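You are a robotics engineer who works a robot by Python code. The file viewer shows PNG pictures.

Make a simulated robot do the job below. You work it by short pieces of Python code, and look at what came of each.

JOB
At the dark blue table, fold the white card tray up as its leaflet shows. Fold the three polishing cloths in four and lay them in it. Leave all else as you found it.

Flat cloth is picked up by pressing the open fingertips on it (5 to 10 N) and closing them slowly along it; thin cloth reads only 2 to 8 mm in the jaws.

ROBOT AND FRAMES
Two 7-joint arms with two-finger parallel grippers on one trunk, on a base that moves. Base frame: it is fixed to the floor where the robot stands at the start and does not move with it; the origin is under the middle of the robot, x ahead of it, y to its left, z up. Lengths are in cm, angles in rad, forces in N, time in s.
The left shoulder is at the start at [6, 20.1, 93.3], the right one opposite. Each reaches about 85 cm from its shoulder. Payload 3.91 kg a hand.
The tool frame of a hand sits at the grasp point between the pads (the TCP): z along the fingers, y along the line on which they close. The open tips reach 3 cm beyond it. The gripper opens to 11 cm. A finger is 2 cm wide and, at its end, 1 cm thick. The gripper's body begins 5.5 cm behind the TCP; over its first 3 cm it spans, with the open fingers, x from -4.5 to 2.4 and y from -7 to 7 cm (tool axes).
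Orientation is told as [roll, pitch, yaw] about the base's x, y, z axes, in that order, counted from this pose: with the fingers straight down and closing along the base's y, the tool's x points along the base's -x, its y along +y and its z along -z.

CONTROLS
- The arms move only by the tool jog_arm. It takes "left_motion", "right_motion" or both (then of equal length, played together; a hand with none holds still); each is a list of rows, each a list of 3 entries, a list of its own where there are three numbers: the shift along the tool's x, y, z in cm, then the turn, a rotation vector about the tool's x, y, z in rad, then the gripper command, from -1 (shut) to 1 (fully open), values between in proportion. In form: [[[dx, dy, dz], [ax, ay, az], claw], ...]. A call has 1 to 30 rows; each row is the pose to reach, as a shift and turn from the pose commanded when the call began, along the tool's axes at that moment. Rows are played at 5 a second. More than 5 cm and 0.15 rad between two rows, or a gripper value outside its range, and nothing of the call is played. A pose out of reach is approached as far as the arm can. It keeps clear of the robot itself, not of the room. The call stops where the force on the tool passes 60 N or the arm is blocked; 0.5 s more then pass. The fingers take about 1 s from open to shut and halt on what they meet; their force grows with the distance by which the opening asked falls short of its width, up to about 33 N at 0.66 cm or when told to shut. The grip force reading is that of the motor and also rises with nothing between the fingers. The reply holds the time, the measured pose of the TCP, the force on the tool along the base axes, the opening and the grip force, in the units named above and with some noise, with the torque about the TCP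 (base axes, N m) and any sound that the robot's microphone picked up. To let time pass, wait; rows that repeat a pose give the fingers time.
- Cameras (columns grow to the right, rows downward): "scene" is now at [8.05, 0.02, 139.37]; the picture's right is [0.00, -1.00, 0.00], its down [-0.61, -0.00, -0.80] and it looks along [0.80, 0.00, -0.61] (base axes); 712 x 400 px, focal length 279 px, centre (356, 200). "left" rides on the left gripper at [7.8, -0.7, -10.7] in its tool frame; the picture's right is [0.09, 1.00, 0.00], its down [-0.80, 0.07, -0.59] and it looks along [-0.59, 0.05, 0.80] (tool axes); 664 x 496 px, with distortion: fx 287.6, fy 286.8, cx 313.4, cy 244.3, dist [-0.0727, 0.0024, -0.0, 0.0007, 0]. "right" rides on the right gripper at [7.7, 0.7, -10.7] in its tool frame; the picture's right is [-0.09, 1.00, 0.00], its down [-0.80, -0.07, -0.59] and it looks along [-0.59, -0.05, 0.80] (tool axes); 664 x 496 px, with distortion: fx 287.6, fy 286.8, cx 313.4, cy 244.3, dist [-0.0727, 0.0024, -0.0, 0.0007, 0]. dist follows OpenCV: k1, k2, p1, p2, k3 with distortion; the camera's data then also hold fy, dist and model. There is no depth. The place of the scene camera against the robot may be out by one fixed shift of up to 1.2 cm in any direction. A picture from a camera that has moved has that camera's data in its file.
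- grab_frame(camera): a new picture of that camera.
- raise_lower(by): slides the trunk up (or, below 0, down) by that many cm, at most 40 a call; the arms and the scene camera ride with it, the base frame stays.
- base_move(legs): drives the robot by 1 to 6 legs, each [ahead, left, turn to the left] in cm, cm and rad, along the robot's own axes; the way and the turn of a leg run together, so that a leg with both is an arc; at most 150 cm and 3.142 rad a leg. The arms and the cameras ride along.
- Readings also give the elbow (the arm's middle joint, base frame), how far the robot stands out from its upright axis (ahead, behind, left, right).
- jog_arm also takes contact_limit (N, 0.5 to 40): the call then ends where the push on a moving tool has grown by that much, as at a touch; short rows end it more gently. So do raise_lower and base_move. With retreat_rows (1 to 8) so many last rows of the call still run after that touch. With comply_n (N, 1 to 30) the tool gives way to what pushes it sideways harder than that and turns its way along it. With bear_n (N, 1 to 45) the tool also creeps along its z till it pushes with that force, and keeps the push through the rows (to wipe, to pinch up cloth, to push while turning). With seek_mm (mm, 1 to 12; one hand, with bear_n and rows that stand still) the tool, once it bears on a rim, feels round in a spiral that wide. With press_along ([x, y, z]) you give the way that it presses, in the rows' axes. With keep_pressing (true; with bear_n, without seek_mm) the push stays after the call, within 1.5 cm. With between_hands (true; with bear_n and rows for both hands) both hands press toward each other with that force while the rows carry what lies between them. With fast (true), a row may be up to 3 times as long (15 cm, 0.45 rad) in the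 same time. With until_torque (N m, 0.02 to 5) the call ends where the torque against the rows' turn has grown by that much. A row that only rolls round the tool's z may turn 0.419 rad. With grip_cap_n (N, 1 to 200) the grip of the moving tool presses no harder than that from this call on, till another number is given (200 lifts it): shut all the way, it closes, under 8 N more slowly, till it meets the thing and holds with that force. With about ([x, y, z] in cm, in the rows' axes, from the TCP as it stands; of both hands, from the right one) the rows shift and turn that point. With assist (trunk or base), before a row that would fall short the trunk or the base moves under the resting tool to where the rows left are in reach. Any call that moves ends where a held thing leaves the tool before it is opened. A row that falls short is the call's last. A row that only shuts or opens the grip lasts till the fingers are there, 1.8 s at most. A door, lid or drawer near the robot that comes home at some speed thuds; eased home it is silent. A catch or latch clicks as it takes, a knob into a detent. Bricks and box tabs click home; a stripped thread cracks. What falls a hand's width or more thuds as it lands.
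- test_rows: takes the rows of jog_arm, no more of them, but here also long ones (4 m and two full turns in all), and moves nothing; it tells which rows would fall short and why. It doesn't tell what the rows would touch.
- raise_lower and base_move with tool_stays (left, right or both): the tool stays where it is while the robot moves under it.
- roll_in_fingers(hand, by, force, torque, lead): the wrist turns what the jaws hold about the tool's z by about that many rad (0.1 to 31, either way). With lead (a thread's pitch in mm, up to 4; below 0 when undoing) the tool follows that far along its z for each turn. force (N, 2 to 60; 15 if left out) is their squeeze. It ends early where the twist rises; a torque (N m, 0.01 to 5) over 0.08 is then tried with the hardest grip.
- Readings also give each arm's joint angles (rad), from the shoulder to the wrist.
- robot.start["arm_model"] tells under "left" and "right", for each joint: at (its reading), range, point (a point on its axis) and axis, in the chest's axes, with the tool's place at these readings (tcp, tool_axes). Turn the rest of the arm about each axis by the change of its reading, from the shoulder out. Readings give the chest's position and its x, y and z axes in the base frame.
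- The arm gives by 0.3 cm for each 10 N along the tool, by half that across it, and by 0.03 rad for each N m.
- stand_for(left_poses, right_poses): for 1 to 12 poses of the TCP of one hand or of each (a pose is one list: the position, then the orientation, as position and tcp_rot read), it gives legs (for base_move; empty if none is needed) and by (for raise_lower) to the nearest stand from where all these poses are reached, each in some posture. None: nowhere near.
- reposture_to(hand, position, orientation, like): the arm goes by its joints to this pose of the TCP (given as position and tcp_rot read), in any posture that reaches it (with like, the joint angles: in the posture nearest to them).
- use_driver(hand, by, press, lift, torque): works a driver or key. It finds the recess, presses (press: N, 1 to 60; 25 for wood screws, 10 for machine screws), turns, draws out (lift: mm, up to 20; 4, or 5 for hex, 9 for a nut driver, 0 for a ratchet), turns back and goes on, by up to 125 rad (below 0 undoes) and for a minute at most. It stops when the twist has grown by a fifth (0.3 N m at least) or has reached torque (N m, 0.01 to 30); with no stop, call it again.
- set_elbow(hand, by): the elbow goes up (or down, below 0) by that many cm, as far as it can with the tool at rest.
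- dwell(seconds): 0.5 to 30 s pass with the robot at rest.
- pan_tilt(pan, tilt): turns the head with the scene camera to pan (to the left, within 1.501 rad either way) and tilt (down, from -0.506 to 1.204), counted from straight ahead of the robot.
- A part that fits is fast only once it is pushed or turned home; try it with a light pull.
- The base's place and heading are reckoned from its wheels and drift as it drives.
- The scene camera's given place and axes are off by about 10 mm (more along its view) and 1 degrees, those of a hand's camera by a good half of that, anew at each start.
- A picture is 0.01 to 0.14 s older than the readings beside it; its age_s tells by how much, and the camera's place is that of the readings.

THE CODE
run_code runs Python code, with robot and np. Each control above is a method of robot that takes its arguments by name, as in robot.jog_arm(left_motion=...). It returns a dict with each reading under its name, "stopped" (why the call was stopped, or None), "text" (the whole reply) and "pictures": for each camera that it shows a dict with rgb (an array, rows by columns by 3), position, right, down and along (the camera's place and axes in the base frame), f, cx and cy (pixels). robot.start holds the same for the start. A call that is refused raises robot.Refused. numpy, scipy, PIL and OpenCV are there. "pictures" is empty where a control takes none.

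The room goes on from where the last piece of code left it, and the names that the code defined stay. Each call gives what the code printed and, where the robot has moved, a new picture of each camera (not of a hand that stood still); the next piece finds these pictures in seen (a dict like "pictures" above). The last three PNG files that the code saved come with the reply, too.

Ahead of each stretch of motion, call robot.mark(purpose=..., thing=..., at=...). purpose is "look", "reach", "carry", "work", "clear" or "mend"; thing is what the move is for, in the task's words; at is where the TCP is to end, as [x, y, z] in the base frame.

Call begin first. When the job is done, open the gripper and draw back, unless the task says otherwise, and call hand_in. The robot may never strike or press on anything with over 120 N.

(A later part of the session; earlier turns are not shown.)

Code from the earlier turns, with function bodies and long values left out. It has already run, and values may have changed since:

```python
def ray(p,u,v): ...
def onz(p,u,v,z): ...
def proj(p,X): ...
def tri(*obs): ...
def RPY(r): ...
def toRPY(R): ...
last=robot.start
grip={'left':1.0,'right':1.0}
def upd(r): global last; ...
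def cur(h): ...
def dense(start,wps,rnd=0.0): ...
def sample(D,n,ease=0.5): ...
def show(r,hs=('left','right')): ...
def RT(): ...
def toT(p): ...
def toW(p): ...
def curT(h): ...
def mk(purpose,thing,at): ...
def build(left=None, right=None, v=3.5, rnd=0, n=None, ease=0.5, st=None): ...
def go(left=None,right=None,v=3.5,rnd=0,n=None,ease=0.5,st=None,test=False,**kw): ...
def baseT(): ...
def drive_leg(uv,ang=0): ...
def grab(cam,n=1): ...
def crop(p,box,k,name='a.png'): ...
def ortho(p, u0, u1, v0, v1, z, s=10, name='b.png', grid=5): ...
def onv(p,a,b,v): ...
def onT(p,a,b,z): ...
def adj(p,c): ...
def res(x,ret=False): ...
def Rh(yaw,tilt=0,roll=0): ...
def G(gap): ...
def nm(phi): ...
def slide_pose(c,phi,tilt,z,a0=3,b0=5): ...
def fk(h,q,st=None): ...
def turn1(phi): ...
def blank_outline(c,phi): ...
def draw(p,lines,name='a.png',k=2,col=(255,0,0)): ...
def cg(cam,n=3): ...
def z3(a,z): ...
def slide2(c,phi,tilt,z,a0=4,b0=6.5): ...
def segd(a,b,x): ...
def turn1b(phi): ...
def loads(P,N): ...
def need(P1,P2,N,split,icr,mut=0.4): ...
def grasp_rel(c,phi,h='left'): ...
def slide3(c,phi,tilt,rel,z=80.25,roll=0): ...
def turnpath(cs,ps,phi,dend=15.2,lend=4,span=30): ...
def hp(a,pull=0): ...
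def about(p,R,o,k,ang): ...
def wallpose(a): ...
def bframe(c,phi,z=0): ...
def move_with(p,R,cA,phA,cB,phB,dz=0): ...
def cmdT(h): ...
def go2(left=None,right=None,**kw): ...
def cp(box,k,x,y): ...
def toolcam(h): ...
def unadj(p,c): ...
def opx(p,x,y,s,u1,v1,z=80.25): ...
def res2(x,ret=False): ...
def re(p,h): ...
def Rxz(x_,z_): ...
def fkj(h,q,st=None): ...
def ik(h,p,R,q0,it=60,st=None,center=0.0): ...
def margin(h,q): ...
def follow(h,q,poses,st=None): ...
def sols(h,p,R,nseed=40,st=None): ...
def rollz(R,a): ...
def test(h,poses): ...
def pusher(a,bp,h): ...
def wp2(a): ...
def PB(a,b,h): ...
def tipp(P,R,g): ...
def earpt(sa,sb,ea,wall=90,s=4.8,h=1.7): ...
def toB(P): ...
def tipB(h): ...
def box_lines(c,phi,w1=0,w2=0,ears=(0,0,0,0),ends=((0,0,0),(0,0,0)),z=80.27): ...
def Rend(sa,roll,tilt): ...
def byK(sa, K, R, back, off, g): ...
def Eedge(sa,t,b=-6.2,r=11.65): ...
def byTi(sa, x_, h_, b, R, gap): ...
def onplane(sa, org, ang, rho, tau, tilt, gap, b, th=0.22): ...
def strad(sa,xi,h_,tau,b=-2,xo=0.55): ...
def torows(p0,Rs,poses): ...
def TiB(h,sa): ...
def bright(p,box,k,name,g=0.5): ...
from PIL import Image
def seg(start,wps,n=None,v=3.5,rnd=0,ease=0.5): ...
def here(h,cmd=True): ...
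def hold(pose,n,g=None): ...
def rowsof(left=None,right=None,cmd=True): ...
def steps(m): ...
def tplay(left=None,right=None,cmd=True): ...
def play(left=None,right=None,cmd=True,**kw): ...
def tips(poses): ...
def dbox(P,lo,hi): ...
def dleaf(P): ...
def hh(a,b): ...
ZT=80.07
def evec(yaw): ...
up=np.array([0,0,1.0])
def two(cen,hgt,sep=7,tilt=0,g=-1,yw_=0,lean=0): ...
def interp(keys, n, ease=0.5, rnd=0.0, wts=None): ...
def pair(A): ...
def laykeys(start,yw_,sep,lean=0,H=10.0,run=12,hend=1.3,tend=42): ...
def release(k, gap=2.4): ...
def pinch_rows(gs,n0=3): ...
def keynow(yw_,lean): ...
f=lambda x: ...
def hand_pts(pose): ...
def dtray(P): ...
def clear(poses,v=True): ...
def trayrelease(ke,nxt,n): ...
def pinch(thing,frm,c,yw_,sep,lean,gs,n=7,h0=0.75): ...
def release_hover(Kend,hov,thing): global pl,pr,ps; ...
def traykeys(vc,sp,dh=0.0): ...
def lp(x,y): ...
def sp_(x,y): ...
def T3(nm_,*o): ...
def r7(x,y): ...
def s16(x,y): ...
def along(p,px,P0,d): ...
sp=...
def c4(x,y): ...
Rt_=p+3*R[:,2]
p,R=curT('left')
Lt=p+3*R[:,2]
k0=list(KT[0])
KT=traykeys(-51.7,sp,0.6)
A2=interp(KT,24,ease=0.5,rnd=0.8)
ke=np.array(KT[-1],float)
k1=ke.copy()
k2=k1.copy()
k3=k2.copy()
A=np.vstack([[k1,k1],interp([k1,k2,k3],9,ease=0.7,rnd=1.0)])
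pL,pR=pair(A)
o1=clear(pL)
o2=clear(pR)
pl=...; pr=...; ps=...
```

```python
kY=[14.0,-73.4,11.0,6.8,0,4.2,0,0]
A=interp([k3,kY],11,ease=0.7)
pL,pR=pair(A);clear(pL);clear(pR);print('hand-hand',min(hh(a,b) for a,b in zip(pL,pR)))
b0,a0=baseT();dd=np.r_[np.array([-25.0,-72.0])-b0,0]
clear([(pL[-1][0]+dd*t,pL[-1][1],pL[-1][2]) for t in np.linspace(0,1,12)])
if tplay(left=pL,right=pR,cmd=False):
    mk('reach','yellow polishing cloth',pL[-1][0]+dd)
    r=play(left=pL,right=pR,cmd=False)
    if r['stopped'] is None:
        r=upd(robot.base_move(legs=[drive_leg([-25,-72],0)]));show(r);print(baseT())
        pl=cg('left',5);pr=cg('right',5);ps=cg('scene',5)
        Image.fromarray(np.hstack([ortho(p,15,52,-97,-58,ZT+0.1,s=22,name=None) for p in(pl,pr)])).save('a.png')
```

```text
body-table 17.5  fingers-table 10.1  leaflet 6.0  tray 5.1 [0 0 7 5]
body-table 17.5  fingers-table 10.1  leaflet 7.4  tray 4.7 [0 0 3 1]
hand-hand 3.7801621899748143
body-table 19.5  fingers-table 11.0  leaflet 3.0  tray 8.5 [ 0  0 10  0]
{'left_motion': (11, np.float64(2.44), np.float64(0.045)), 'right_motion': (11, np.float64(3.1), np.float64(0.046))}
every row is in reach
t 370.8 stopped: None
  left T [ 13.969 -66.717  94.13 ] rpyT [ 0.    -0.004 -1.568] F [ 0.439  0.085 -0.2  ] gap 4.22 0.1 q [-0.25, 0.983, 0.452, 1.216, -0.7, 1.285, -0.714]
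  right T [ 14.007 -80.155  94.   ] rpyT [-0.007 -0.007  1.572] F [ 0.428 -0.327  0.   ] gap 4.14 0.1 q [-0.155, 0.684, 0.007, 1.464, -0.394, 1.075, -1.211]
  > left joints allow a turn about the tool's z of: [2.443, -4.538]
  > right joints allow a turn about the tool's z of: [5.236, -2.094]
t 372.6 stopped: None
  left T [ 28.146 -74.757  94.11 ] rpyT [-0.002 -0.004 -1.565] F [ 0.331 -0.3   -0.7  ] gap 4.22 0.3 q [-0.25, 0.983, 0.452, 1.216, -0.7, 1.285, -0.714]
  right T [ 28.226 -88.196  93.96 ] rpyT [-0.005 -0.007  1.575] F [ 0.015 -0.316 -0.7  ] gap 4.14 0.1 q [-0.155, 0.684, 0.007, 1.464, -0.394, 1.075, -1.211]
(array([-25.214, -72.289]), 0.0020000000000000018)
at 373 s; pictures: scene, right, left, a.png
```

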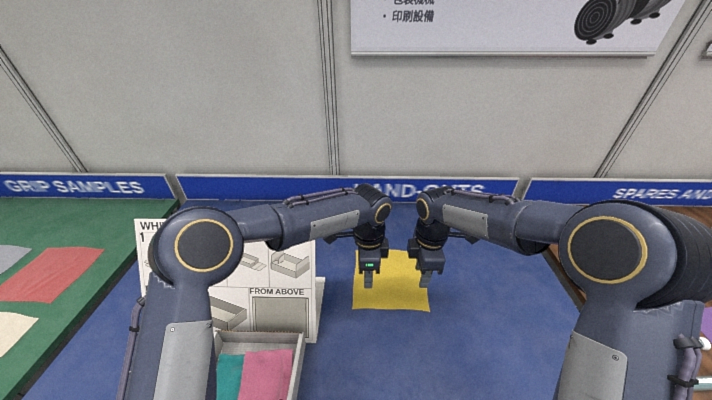

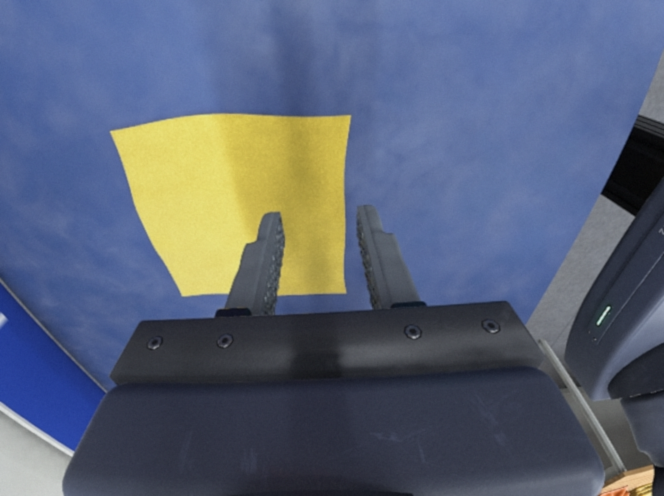

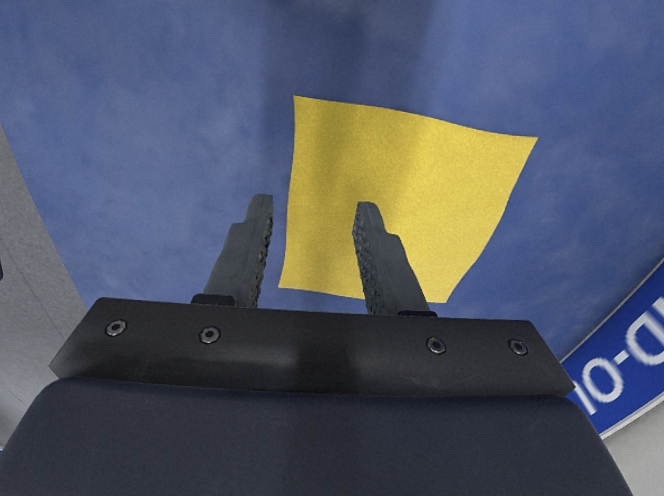

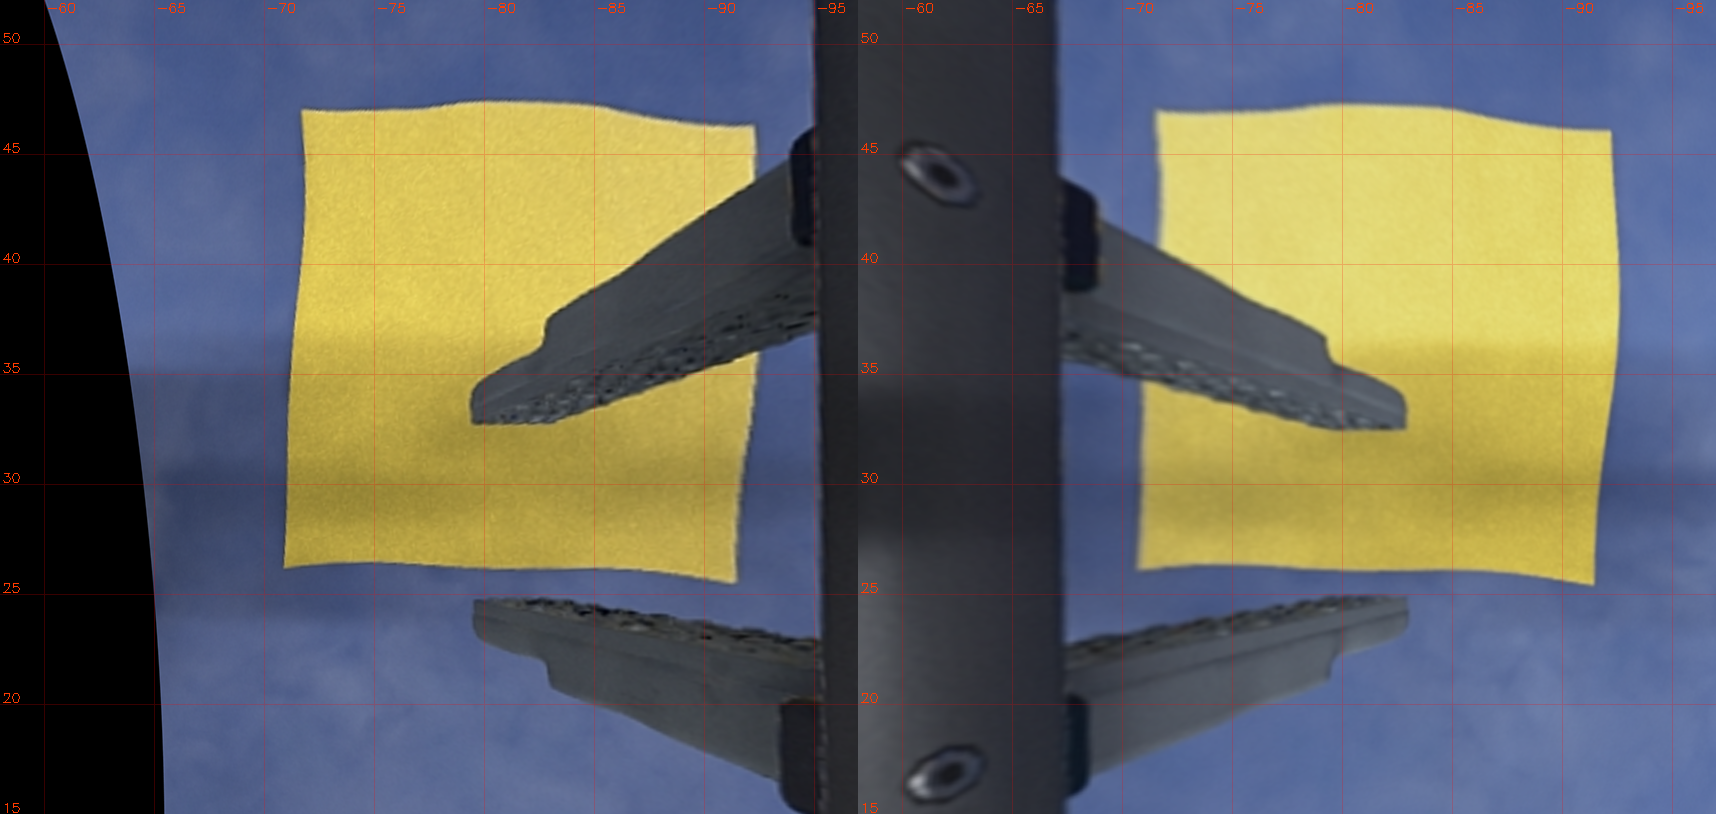

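```python
yw=-2.2;c0=np.array([36.45,-81.85])
k0=keynow(0,0);k0[5]=4.2
print('elbow',[ (k,toT(last[k])) for k in last if 'elbow' in k])
A=interp([k0,[34.5,-81.8,6,6.8,0,3.7,yw,0],[*c0,3.0,6.8,0,3.6,yw,0],[*c0,0.75,6.8,0,3.6,yw,0]],9,ease=0.8,rnd=1.5)
pL,pR=pair(A);o=clear(pL);clear(pR)
if o[:,2].min()>2 and tplay(left=pL,right=pR,cmd=False):
    mk('reach','yellow polishing cloth',pL[-1][0]);r=play(left=pL,right=pR,cmd=False)
    if r['stopped'] is None:
        mk('work','yellow polishing cloth (pinch it up)',pL[-1][0]-0.6*up)
        rows=pinch_rows([3.6,3.25,2.9,2.5])
        r=upd(robot.jog_arm(left_motion=rows,right_motion=rows,bear_n=7));show(r);grip['left']=grip['right']=G(2.5)
        pl=cg('left',4);pr=cg('right',4)
        Image.fromarray(np.hstack([np.array(Image.fromarray(p['rgb']).crop((250,120,390,290)).resize((840,1020),Image.BICUBIC)) for p in(pl,pr)])).save('a.png')
```

```text
elbow [('left_elbow', array([  8.051, -52.1  , 123.5  ])), ('right_elbow', array([  2.004, -98.176, 129.2  ]))]
body-table 9.2  fingers-table 0.8  leaflet 3.3  tray 17.6 [8 8 0 0]
body-table 9.2  fingers-table 0.8  leaflet 21.5  tray 29.3 [8 8 0 1]
{'left_motion': (9, np.float64(2.26), np.float64(0.01)), 'right_motion': (9, np.float64(2.17), np.float64(0.011))}
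every row is in reach
t 375.3 stopped: None
  left T [ 36.683 -74.977  83.88 ] rpyT [ 0.004  0.    -1.606] F [ 0.497 -0.451 -0.1  ] gap 3.53 0.0 q [-0.236, 1.335, 0.391, 0.789, -0.749, 1.274, -0.939]
  right T [ 36.151 -88.598  83.85 ] rpyT [0.002 0.    1.532] F [-0.027 -0.096 -0.1  ] gap 3.55 0.2 q [-0.073, 1.04, -0.009, 1.119, -0.398, 1.042, -1.25]
  > left joints allow a turn about the tool's z of: [2.094, -4.189]
  > right joints allow a turn about the tool's z of: [4.887, -1.92]
t 377.5 stopped: None
  left T [ 36.703 -74.941  83.13 ] rpyT [ 0.005 -0.003 -1.606] F [-0.713 -0.32   7.4  ] gap 2.37 1.0 q [-0.23, 1.347, 0.387, 0.787, -0.749, 1.258, -0.942]
  right T [ 36.225 -88.629  83.11 ] rpyT [-0.002 -0.002  1.532] F [1.055 0.431 5.8  ] gap 2.37 0.2 q [-0.068, 1.056, -0.01, 1.114, -0.4, 1.026, -1.25]
  > left joints allow a turn about the tool's z of: [2.094, -4.189]
  > right joints allow a turn about the tool's z of: [4.887, -1.92]
at 378 s; pictures: scene, right, left, a.png
```

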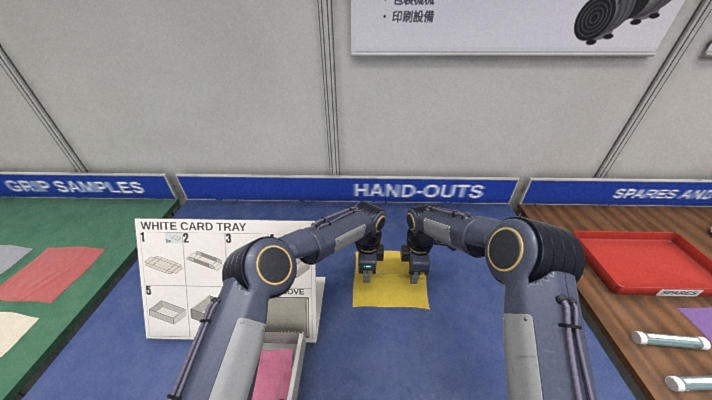

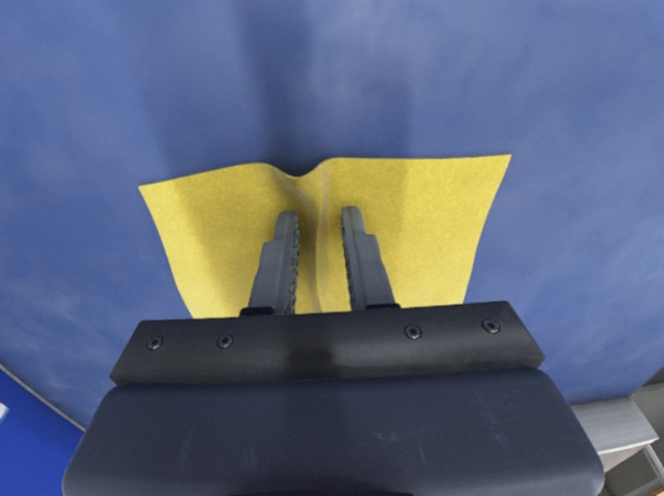

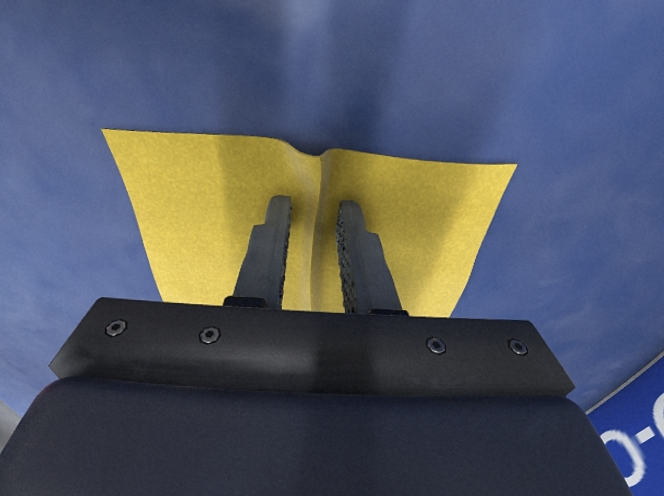

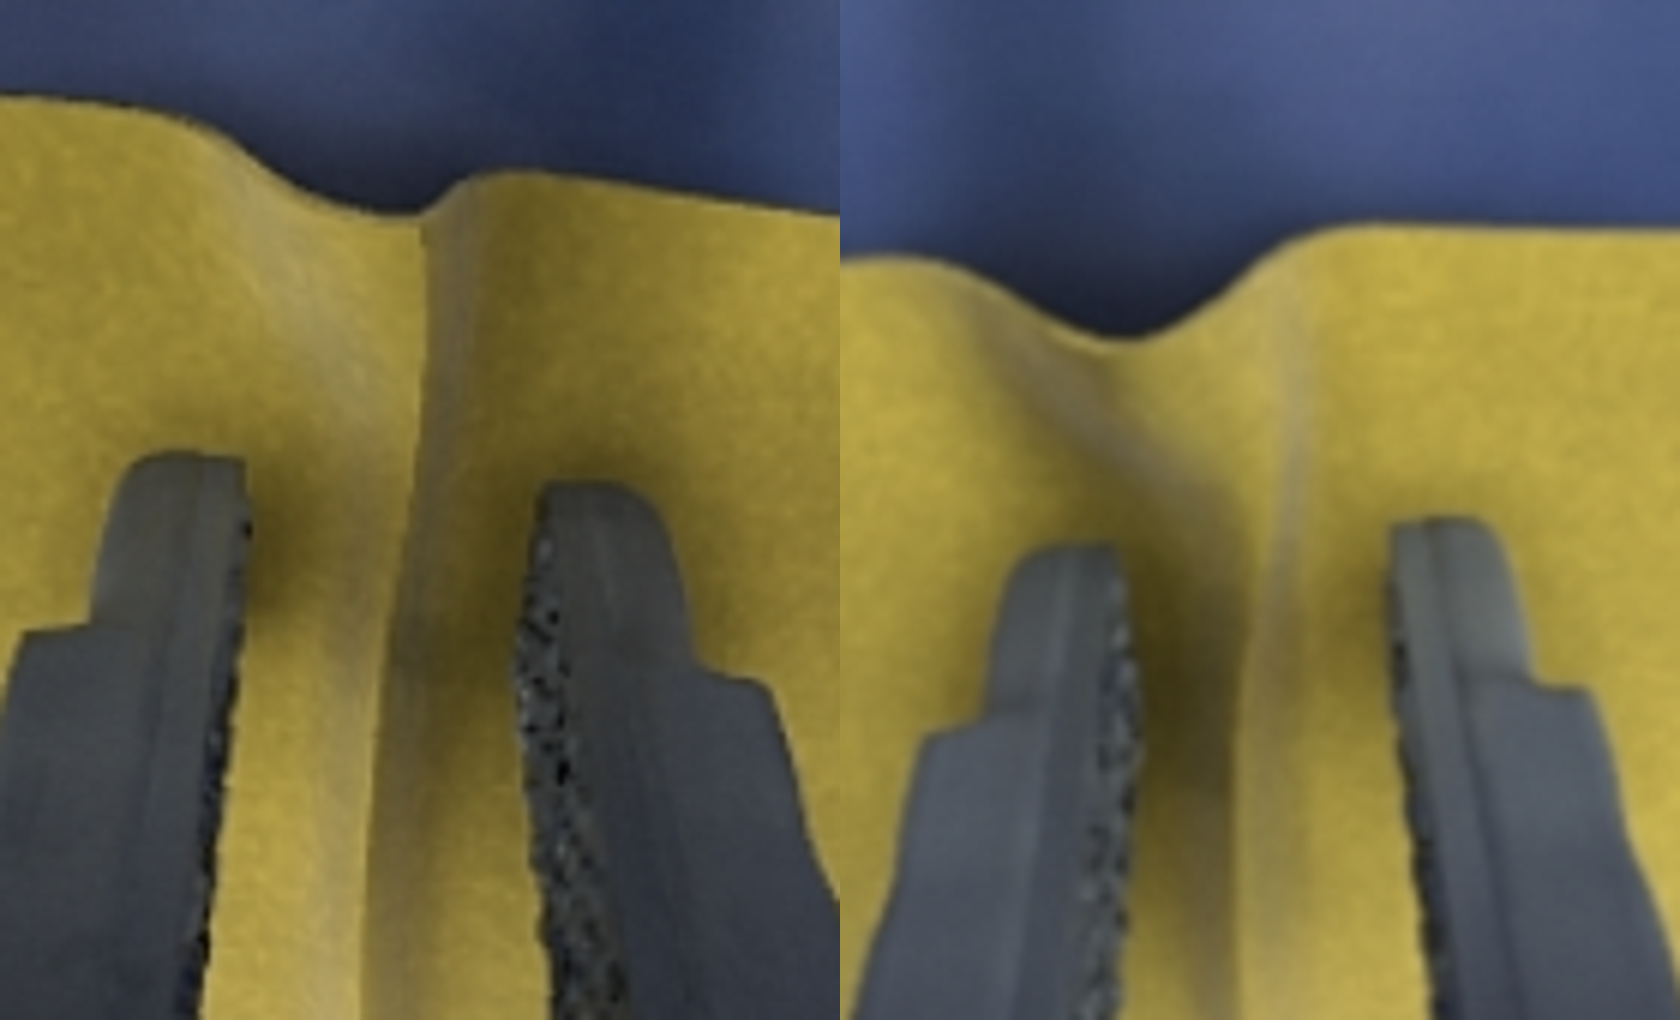

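```python
rows=pinch_rows([1.9,1.35,0],n0=1)
r=upd(robot.jog_arm(left_motion=rows,right_motion=rows,bear_n=7));show(r);grip['left']=grip['right']=-1
pl=cg('left',3);pr=cg('right',3)
Image.fromarray(np.hstack([np.array(Image.fromarray(p['rgb']).crop((250,120,390,290)).resize((700,850),Image.BICUBIC)) for p in(pl,pr)])).save('b.png')
k0=keynow(yw,0);print(np.round(k0,2));sp=k0[3]-0.1
th=48;st=np.array([32.0,-85.0])
A1=interp([k0,[k0[0]-0.5,k0[1]-0.3,3.4,sp,0,0,yw,0],[34.0,-83.5,10.1,sp,0,0,yw+2,0],[*st,10.3,sp,0,0,th,0]],19,ease=0.8,rnd=1.5)
K=laykeys(st,th,sp,H=10.3,hend=1.45,tend=48);A2=interp(K,14,ease=0.6,rnd=1)
pL,pR=pair(A2);clear(pL);clear(pR)
pL,pR=pair(A1);o=clear(pL);clear(pR)
good=all(0.12<r[h+'_finger_gap']<0.45 for h in('left','right'))
if good and o[:,2].min()>2 and tplay(left=pL,right=pR):
    mk('work','yellow polishing cloth (first fold)',pair(A2[-1:])[0][0][0])
    r=play(left=pL,right=pR)
    pl=cg('left',2);pr=cg('right',2)
    Image.fromarray(np.hstack([np.array(Image.fromarray(p['rgb']).crop((220,60,420,260)).resize((800,800),Image.BICUBIC)) for p in(pl,pr)])).save('a.png')
```

```text
t 379.5 stopped: None
  left T [ 36.675 -74.933  83.14 ] rpyT [ 0.002 -0.002 -1.606] F [ 1.24  -0.763  5.5  ] gap 0.21 32.4 q [-0.232, 1.349, 0.386, 0.782, -0.747, 1.265, -0.944]
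  right T [ 36.247 -88.625  83.11 ] rpyT [-0.004 -0.002  1.53 ] F [-0.532 -0.786  8.2  ] gap 0.21 24.3 q [-0.068, 1.056, -0.01, 1.115, -0.4, 1.025, -1.246]
  > left joints allow a turn about the tool's z of: [2.094, -4.189]
  > right joints allow a turn about the tool's z of: [4.887, -1.92]
[ 36.47 -81.78   0.06   6.84   0.     0.    -2.2    0.  ]
body-table 1.9  fingers-table 0.7  leaflet 12.0  tray 21.9 [13 13  0  1]
body-table 1.9  fingers-table 0.7  leaflet 22.6  tray 33.8 [13 13  0  1]
body-table 8.9  fingers-table 0.4  leaflet 4.9  tray 18.5 [0 0 6 0]
body-table 8.9  fingers-table 0.4  leaflet 22.2  tray 29.6 [ 0  0 18  0]
{'left_motion': (19, np.float64(1.68), np.float64(0.118)), 'right_motion': (19, np.float64(1.65), np.float64(0.118))}
every row is in reach
t 383.8 stopped: None
  left T [ 26.953 -80.54   93.22 ] rpyT [ 0.002  0.003 -0.737] F [ 0.374 -0.52   0.1  ] gap 0.21 32.8 q [-0.442, 1.051, 0.286, 1.126, -0.565, 1.26, 0.126]
  right T [ 36.951 -89.56   93.27 ] rpyT [ 0.002 -0.005  2.415] F [-0.139  0.247 -0.1  ] gap 0.21 24.1 q [-0.023, 0.937, 0.187, 1.009, -0.515, 1.297, -2.11]
  > left joints allow a turn about the tool's z of: [3.316, -3.665]
  > right joints allow a turn about the tool's z of: [5.585, -1.047]
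at 384 s; pictures: scene, right, left, b.png, a.png
```

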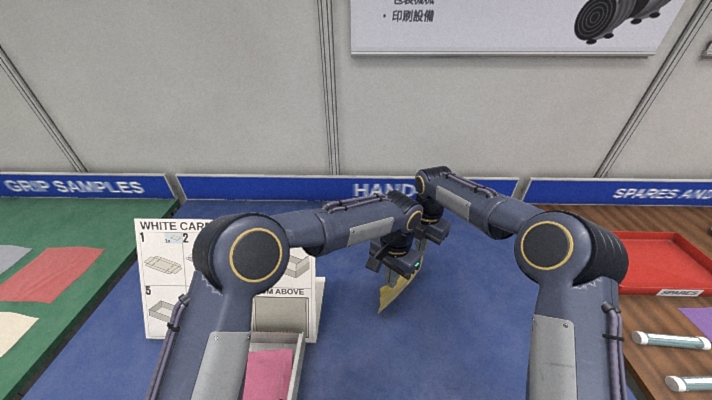

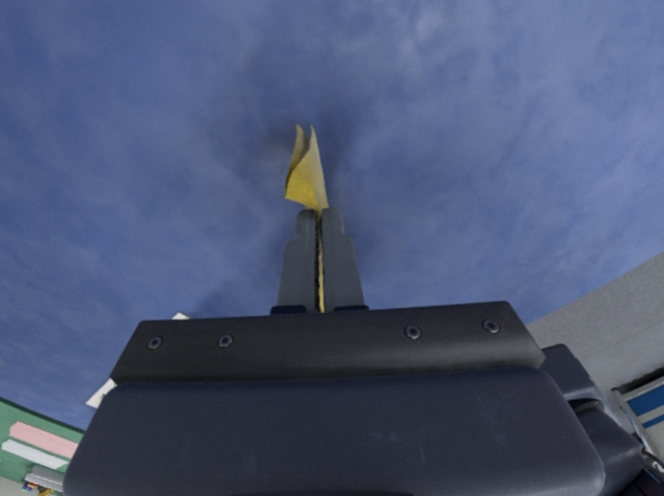

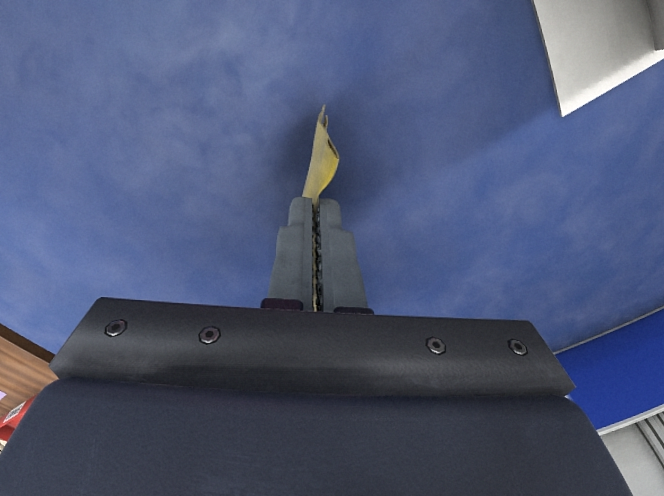

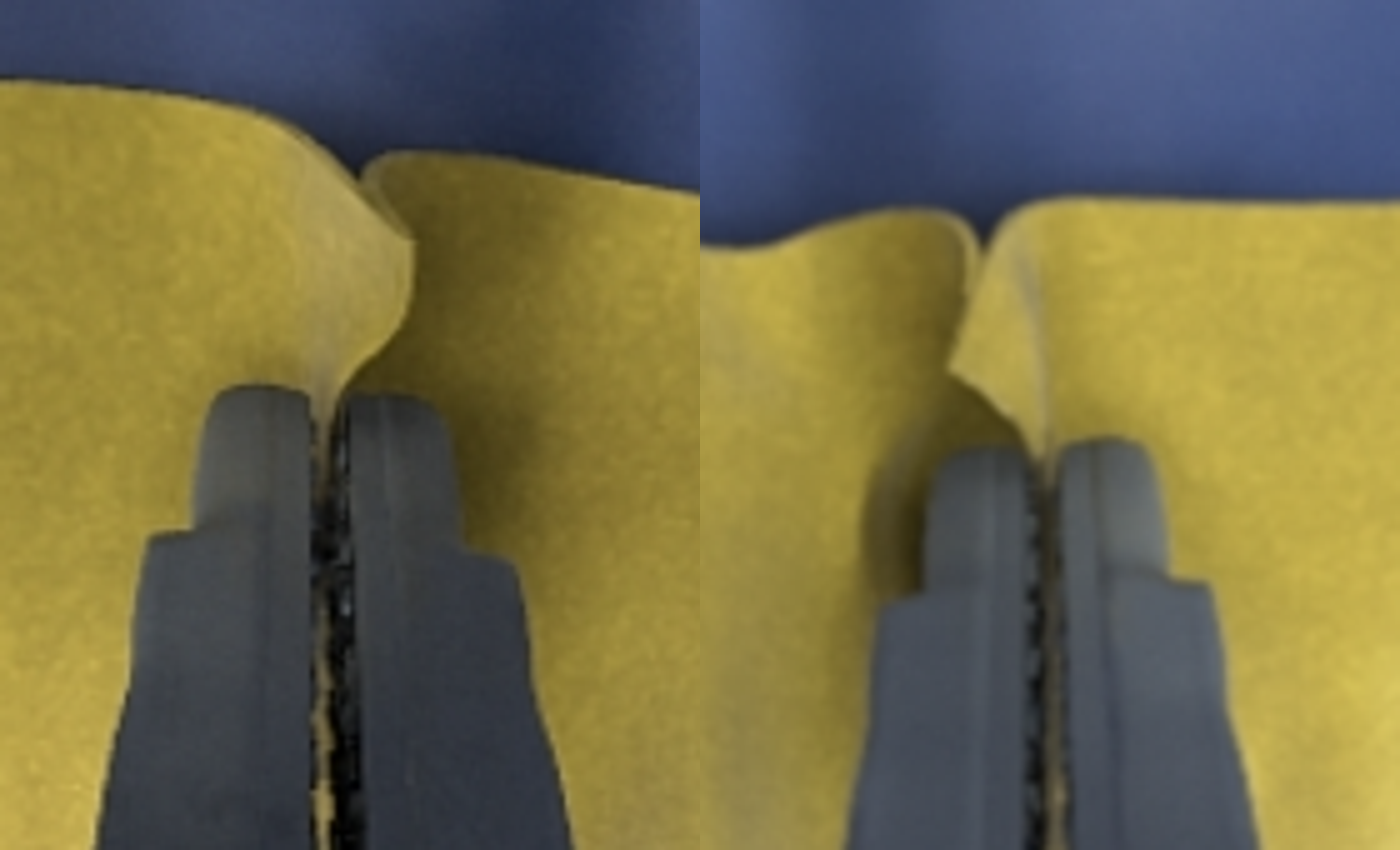

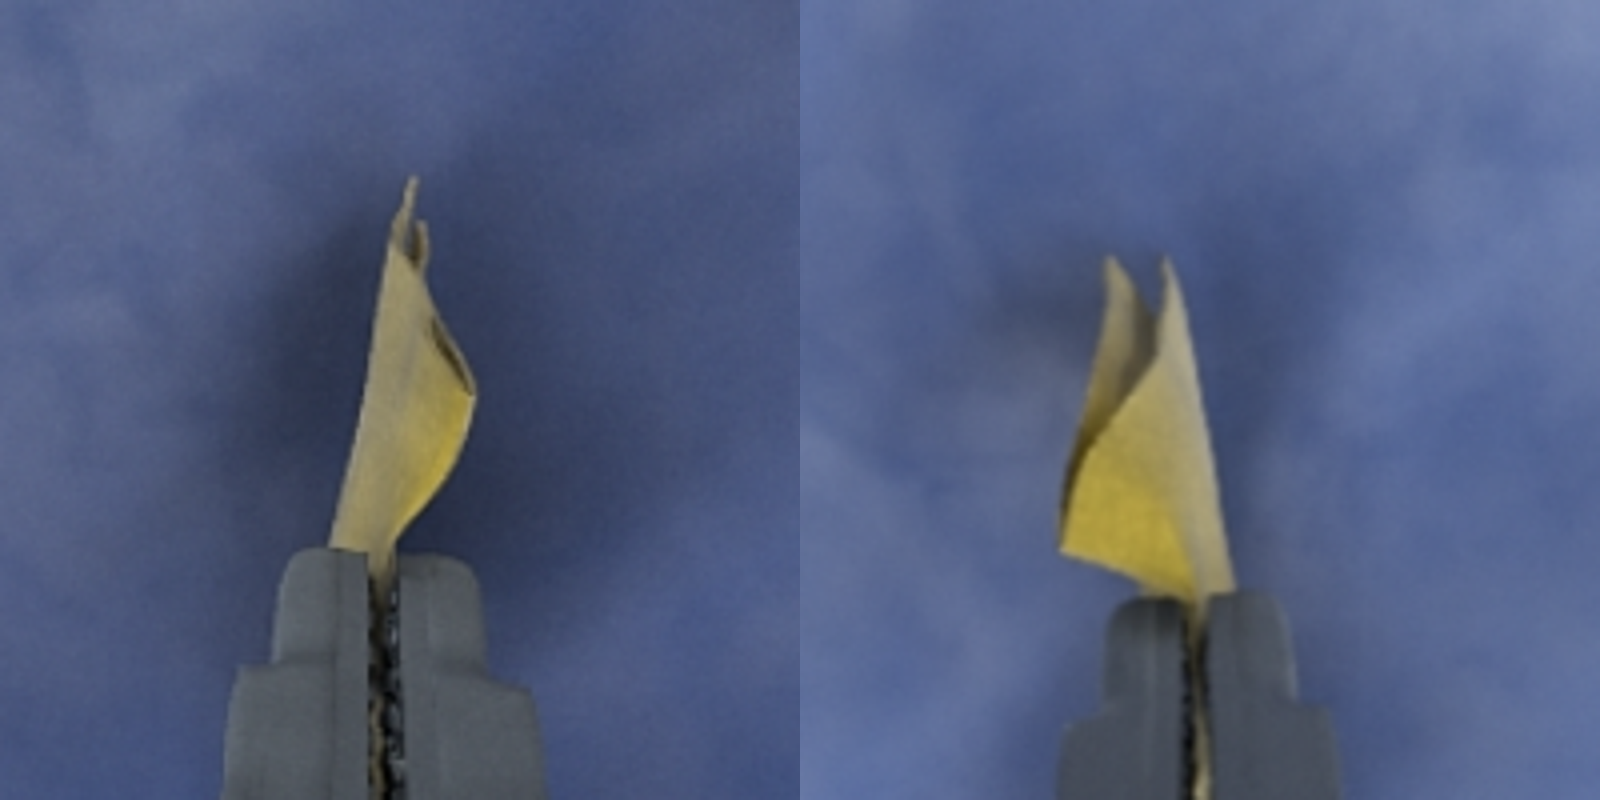

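```python
pL,pR=pair(A2)
if tplay(left=pL,right=pR,cmd=False):
    r=play(left=pL,right=pR,cmd=False)
    pl=cg('left',3);pr=cg('right',3)
    Image.fromarray(np.hstack([np.array(Image.fromarray(p['rgb']).crop((210,90,430,320)).resize((880,920),Image.BICUBIC)) for p in(pl,pr)])).save('a.png')
```

```text
{'left_motion': (14, np.float64(1.59), np.float64(0.091)), 'right_motion': (14, np.float64(1.59), np.float64(0.091))}
every row is in reach
t 387.3 stopped: None
  left T [ 17.492 -91.038  83.54 ] rpyT [ 0.838 -0.007 -0.732] F [ 1.086 -0.2   -0.5  ] gap 0.21 33.0 q [-1.07, 1.499, -0.049, 1.012, -0.902, 1.422, 0.742]
  right T [  27.462 -100.122   83.57 ] rpyT [-0.838  0.009  2.406] F [0.478 0.593 0.5  ] gap 0.21 23.9 q [1.112, 0.93, 0.883, 1.773, -0.361, 0.363, -2.784]
  > left joints allow a turn about the tool's z of: [3.84, -2.443]
  > right joints allow a turn about the tool's z of: [6.283, -0.873]
at 387 s; pictures: scene, right, left, a.png
```

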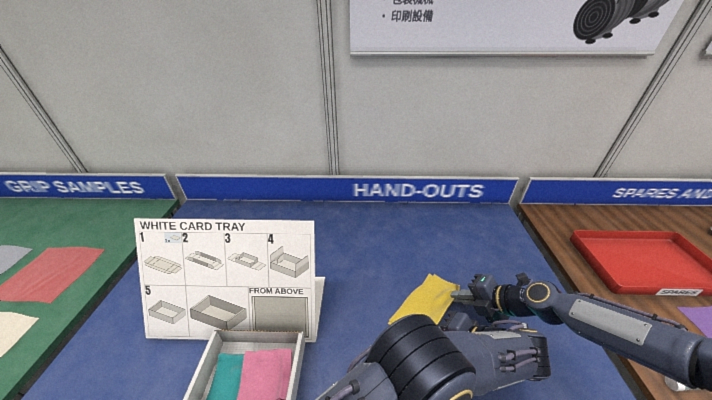

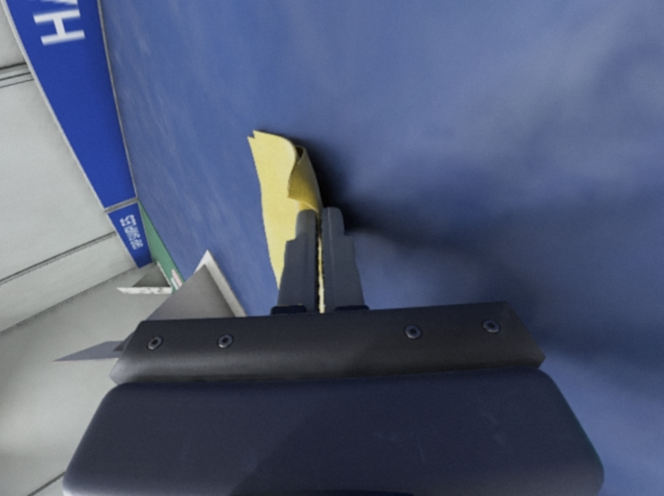

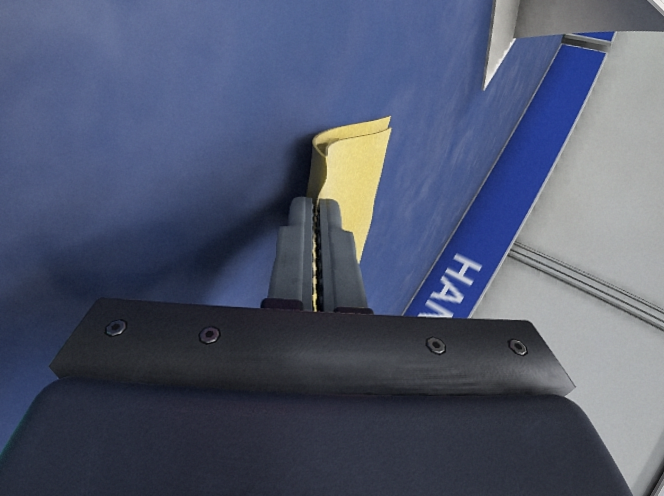

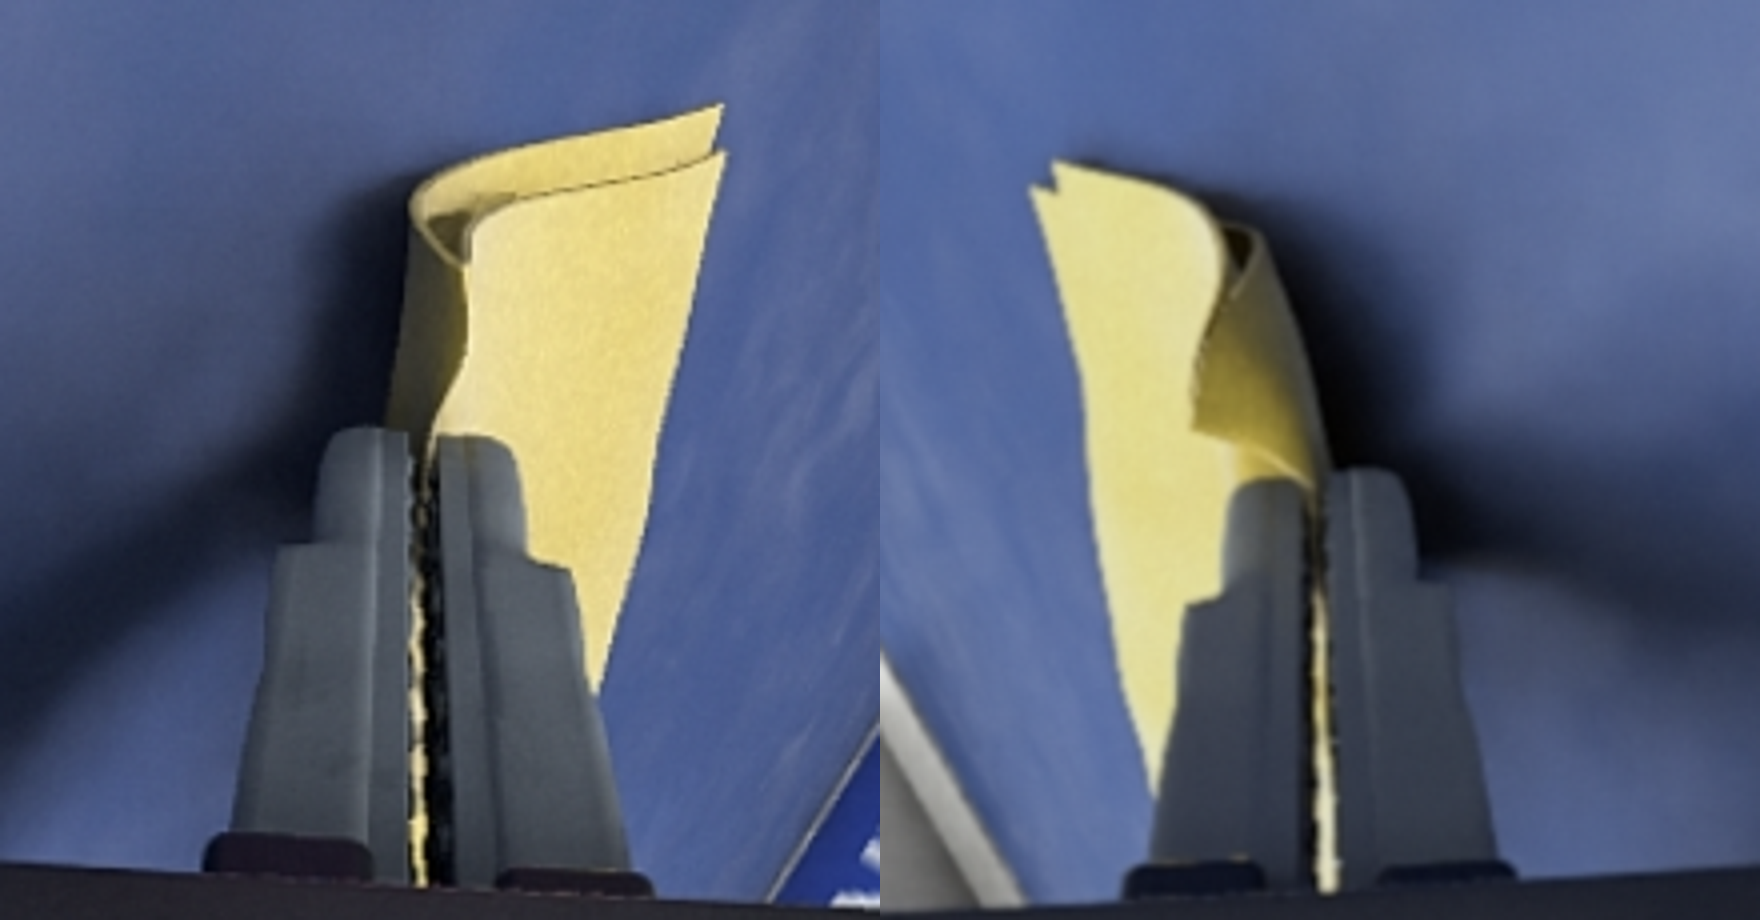

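```python
e1,e2=evec(th);cc=st-8.3*e1[:2]
hov=[cc[0],cc[1],6.0,2.75,0,4.0,th-90,20]
release_hover(K[-1],hov,'yellow polishing cloth (for the second fold)');print(hov)
```

```text
body-table 2.3  fingers-table 0.2  leaflet 12.8  tray 20.2 [ 0  0 20 17]
body-table 2.3  fingers-table 0.2  leaflet 27.6  tray 31.3 [ 0  0 25 25]
hand-hand 2.857108849463183
{'left_motion': (26, np.float64(1.29), np.float64(0.13)), 'right_motion': (26, np.float64(1.29), np.float64(0.112))}
every row is in reach
t 392.9 stopped: None
  left T [ 29.016 -88.49   88.79 ] rpyT [-0.007 -0.356 -2.306] F [ 0.304 -0.397 -0.5  ] gap 3.99 0.1 q [-0.323, 1.435, 0.721, 0.66, -0.667, 1.447, -1.524]
  right T [ 23.935 -93.953  88.88 ] rpyT [ 0.002 -0.347  0.835] F [0.493 0.277 0.   ] gap 3.99 0.0 q [0.255, 0.525, 0.169, 1.855, -0.278, 0.543, -0.771]
  > left joints allow a turn about the tool's z of: [1.571, -4.712]
  > right joints allow a turn about the tool's z of: [4.887, -2.793]
[np.float64(26.446215967221477), np.float64(-91.16810205146237), 6.0, 2.75, 0, 4.0, -42, 20]
at 393 s; pictures: scene, right, left, a.png, b.png
```

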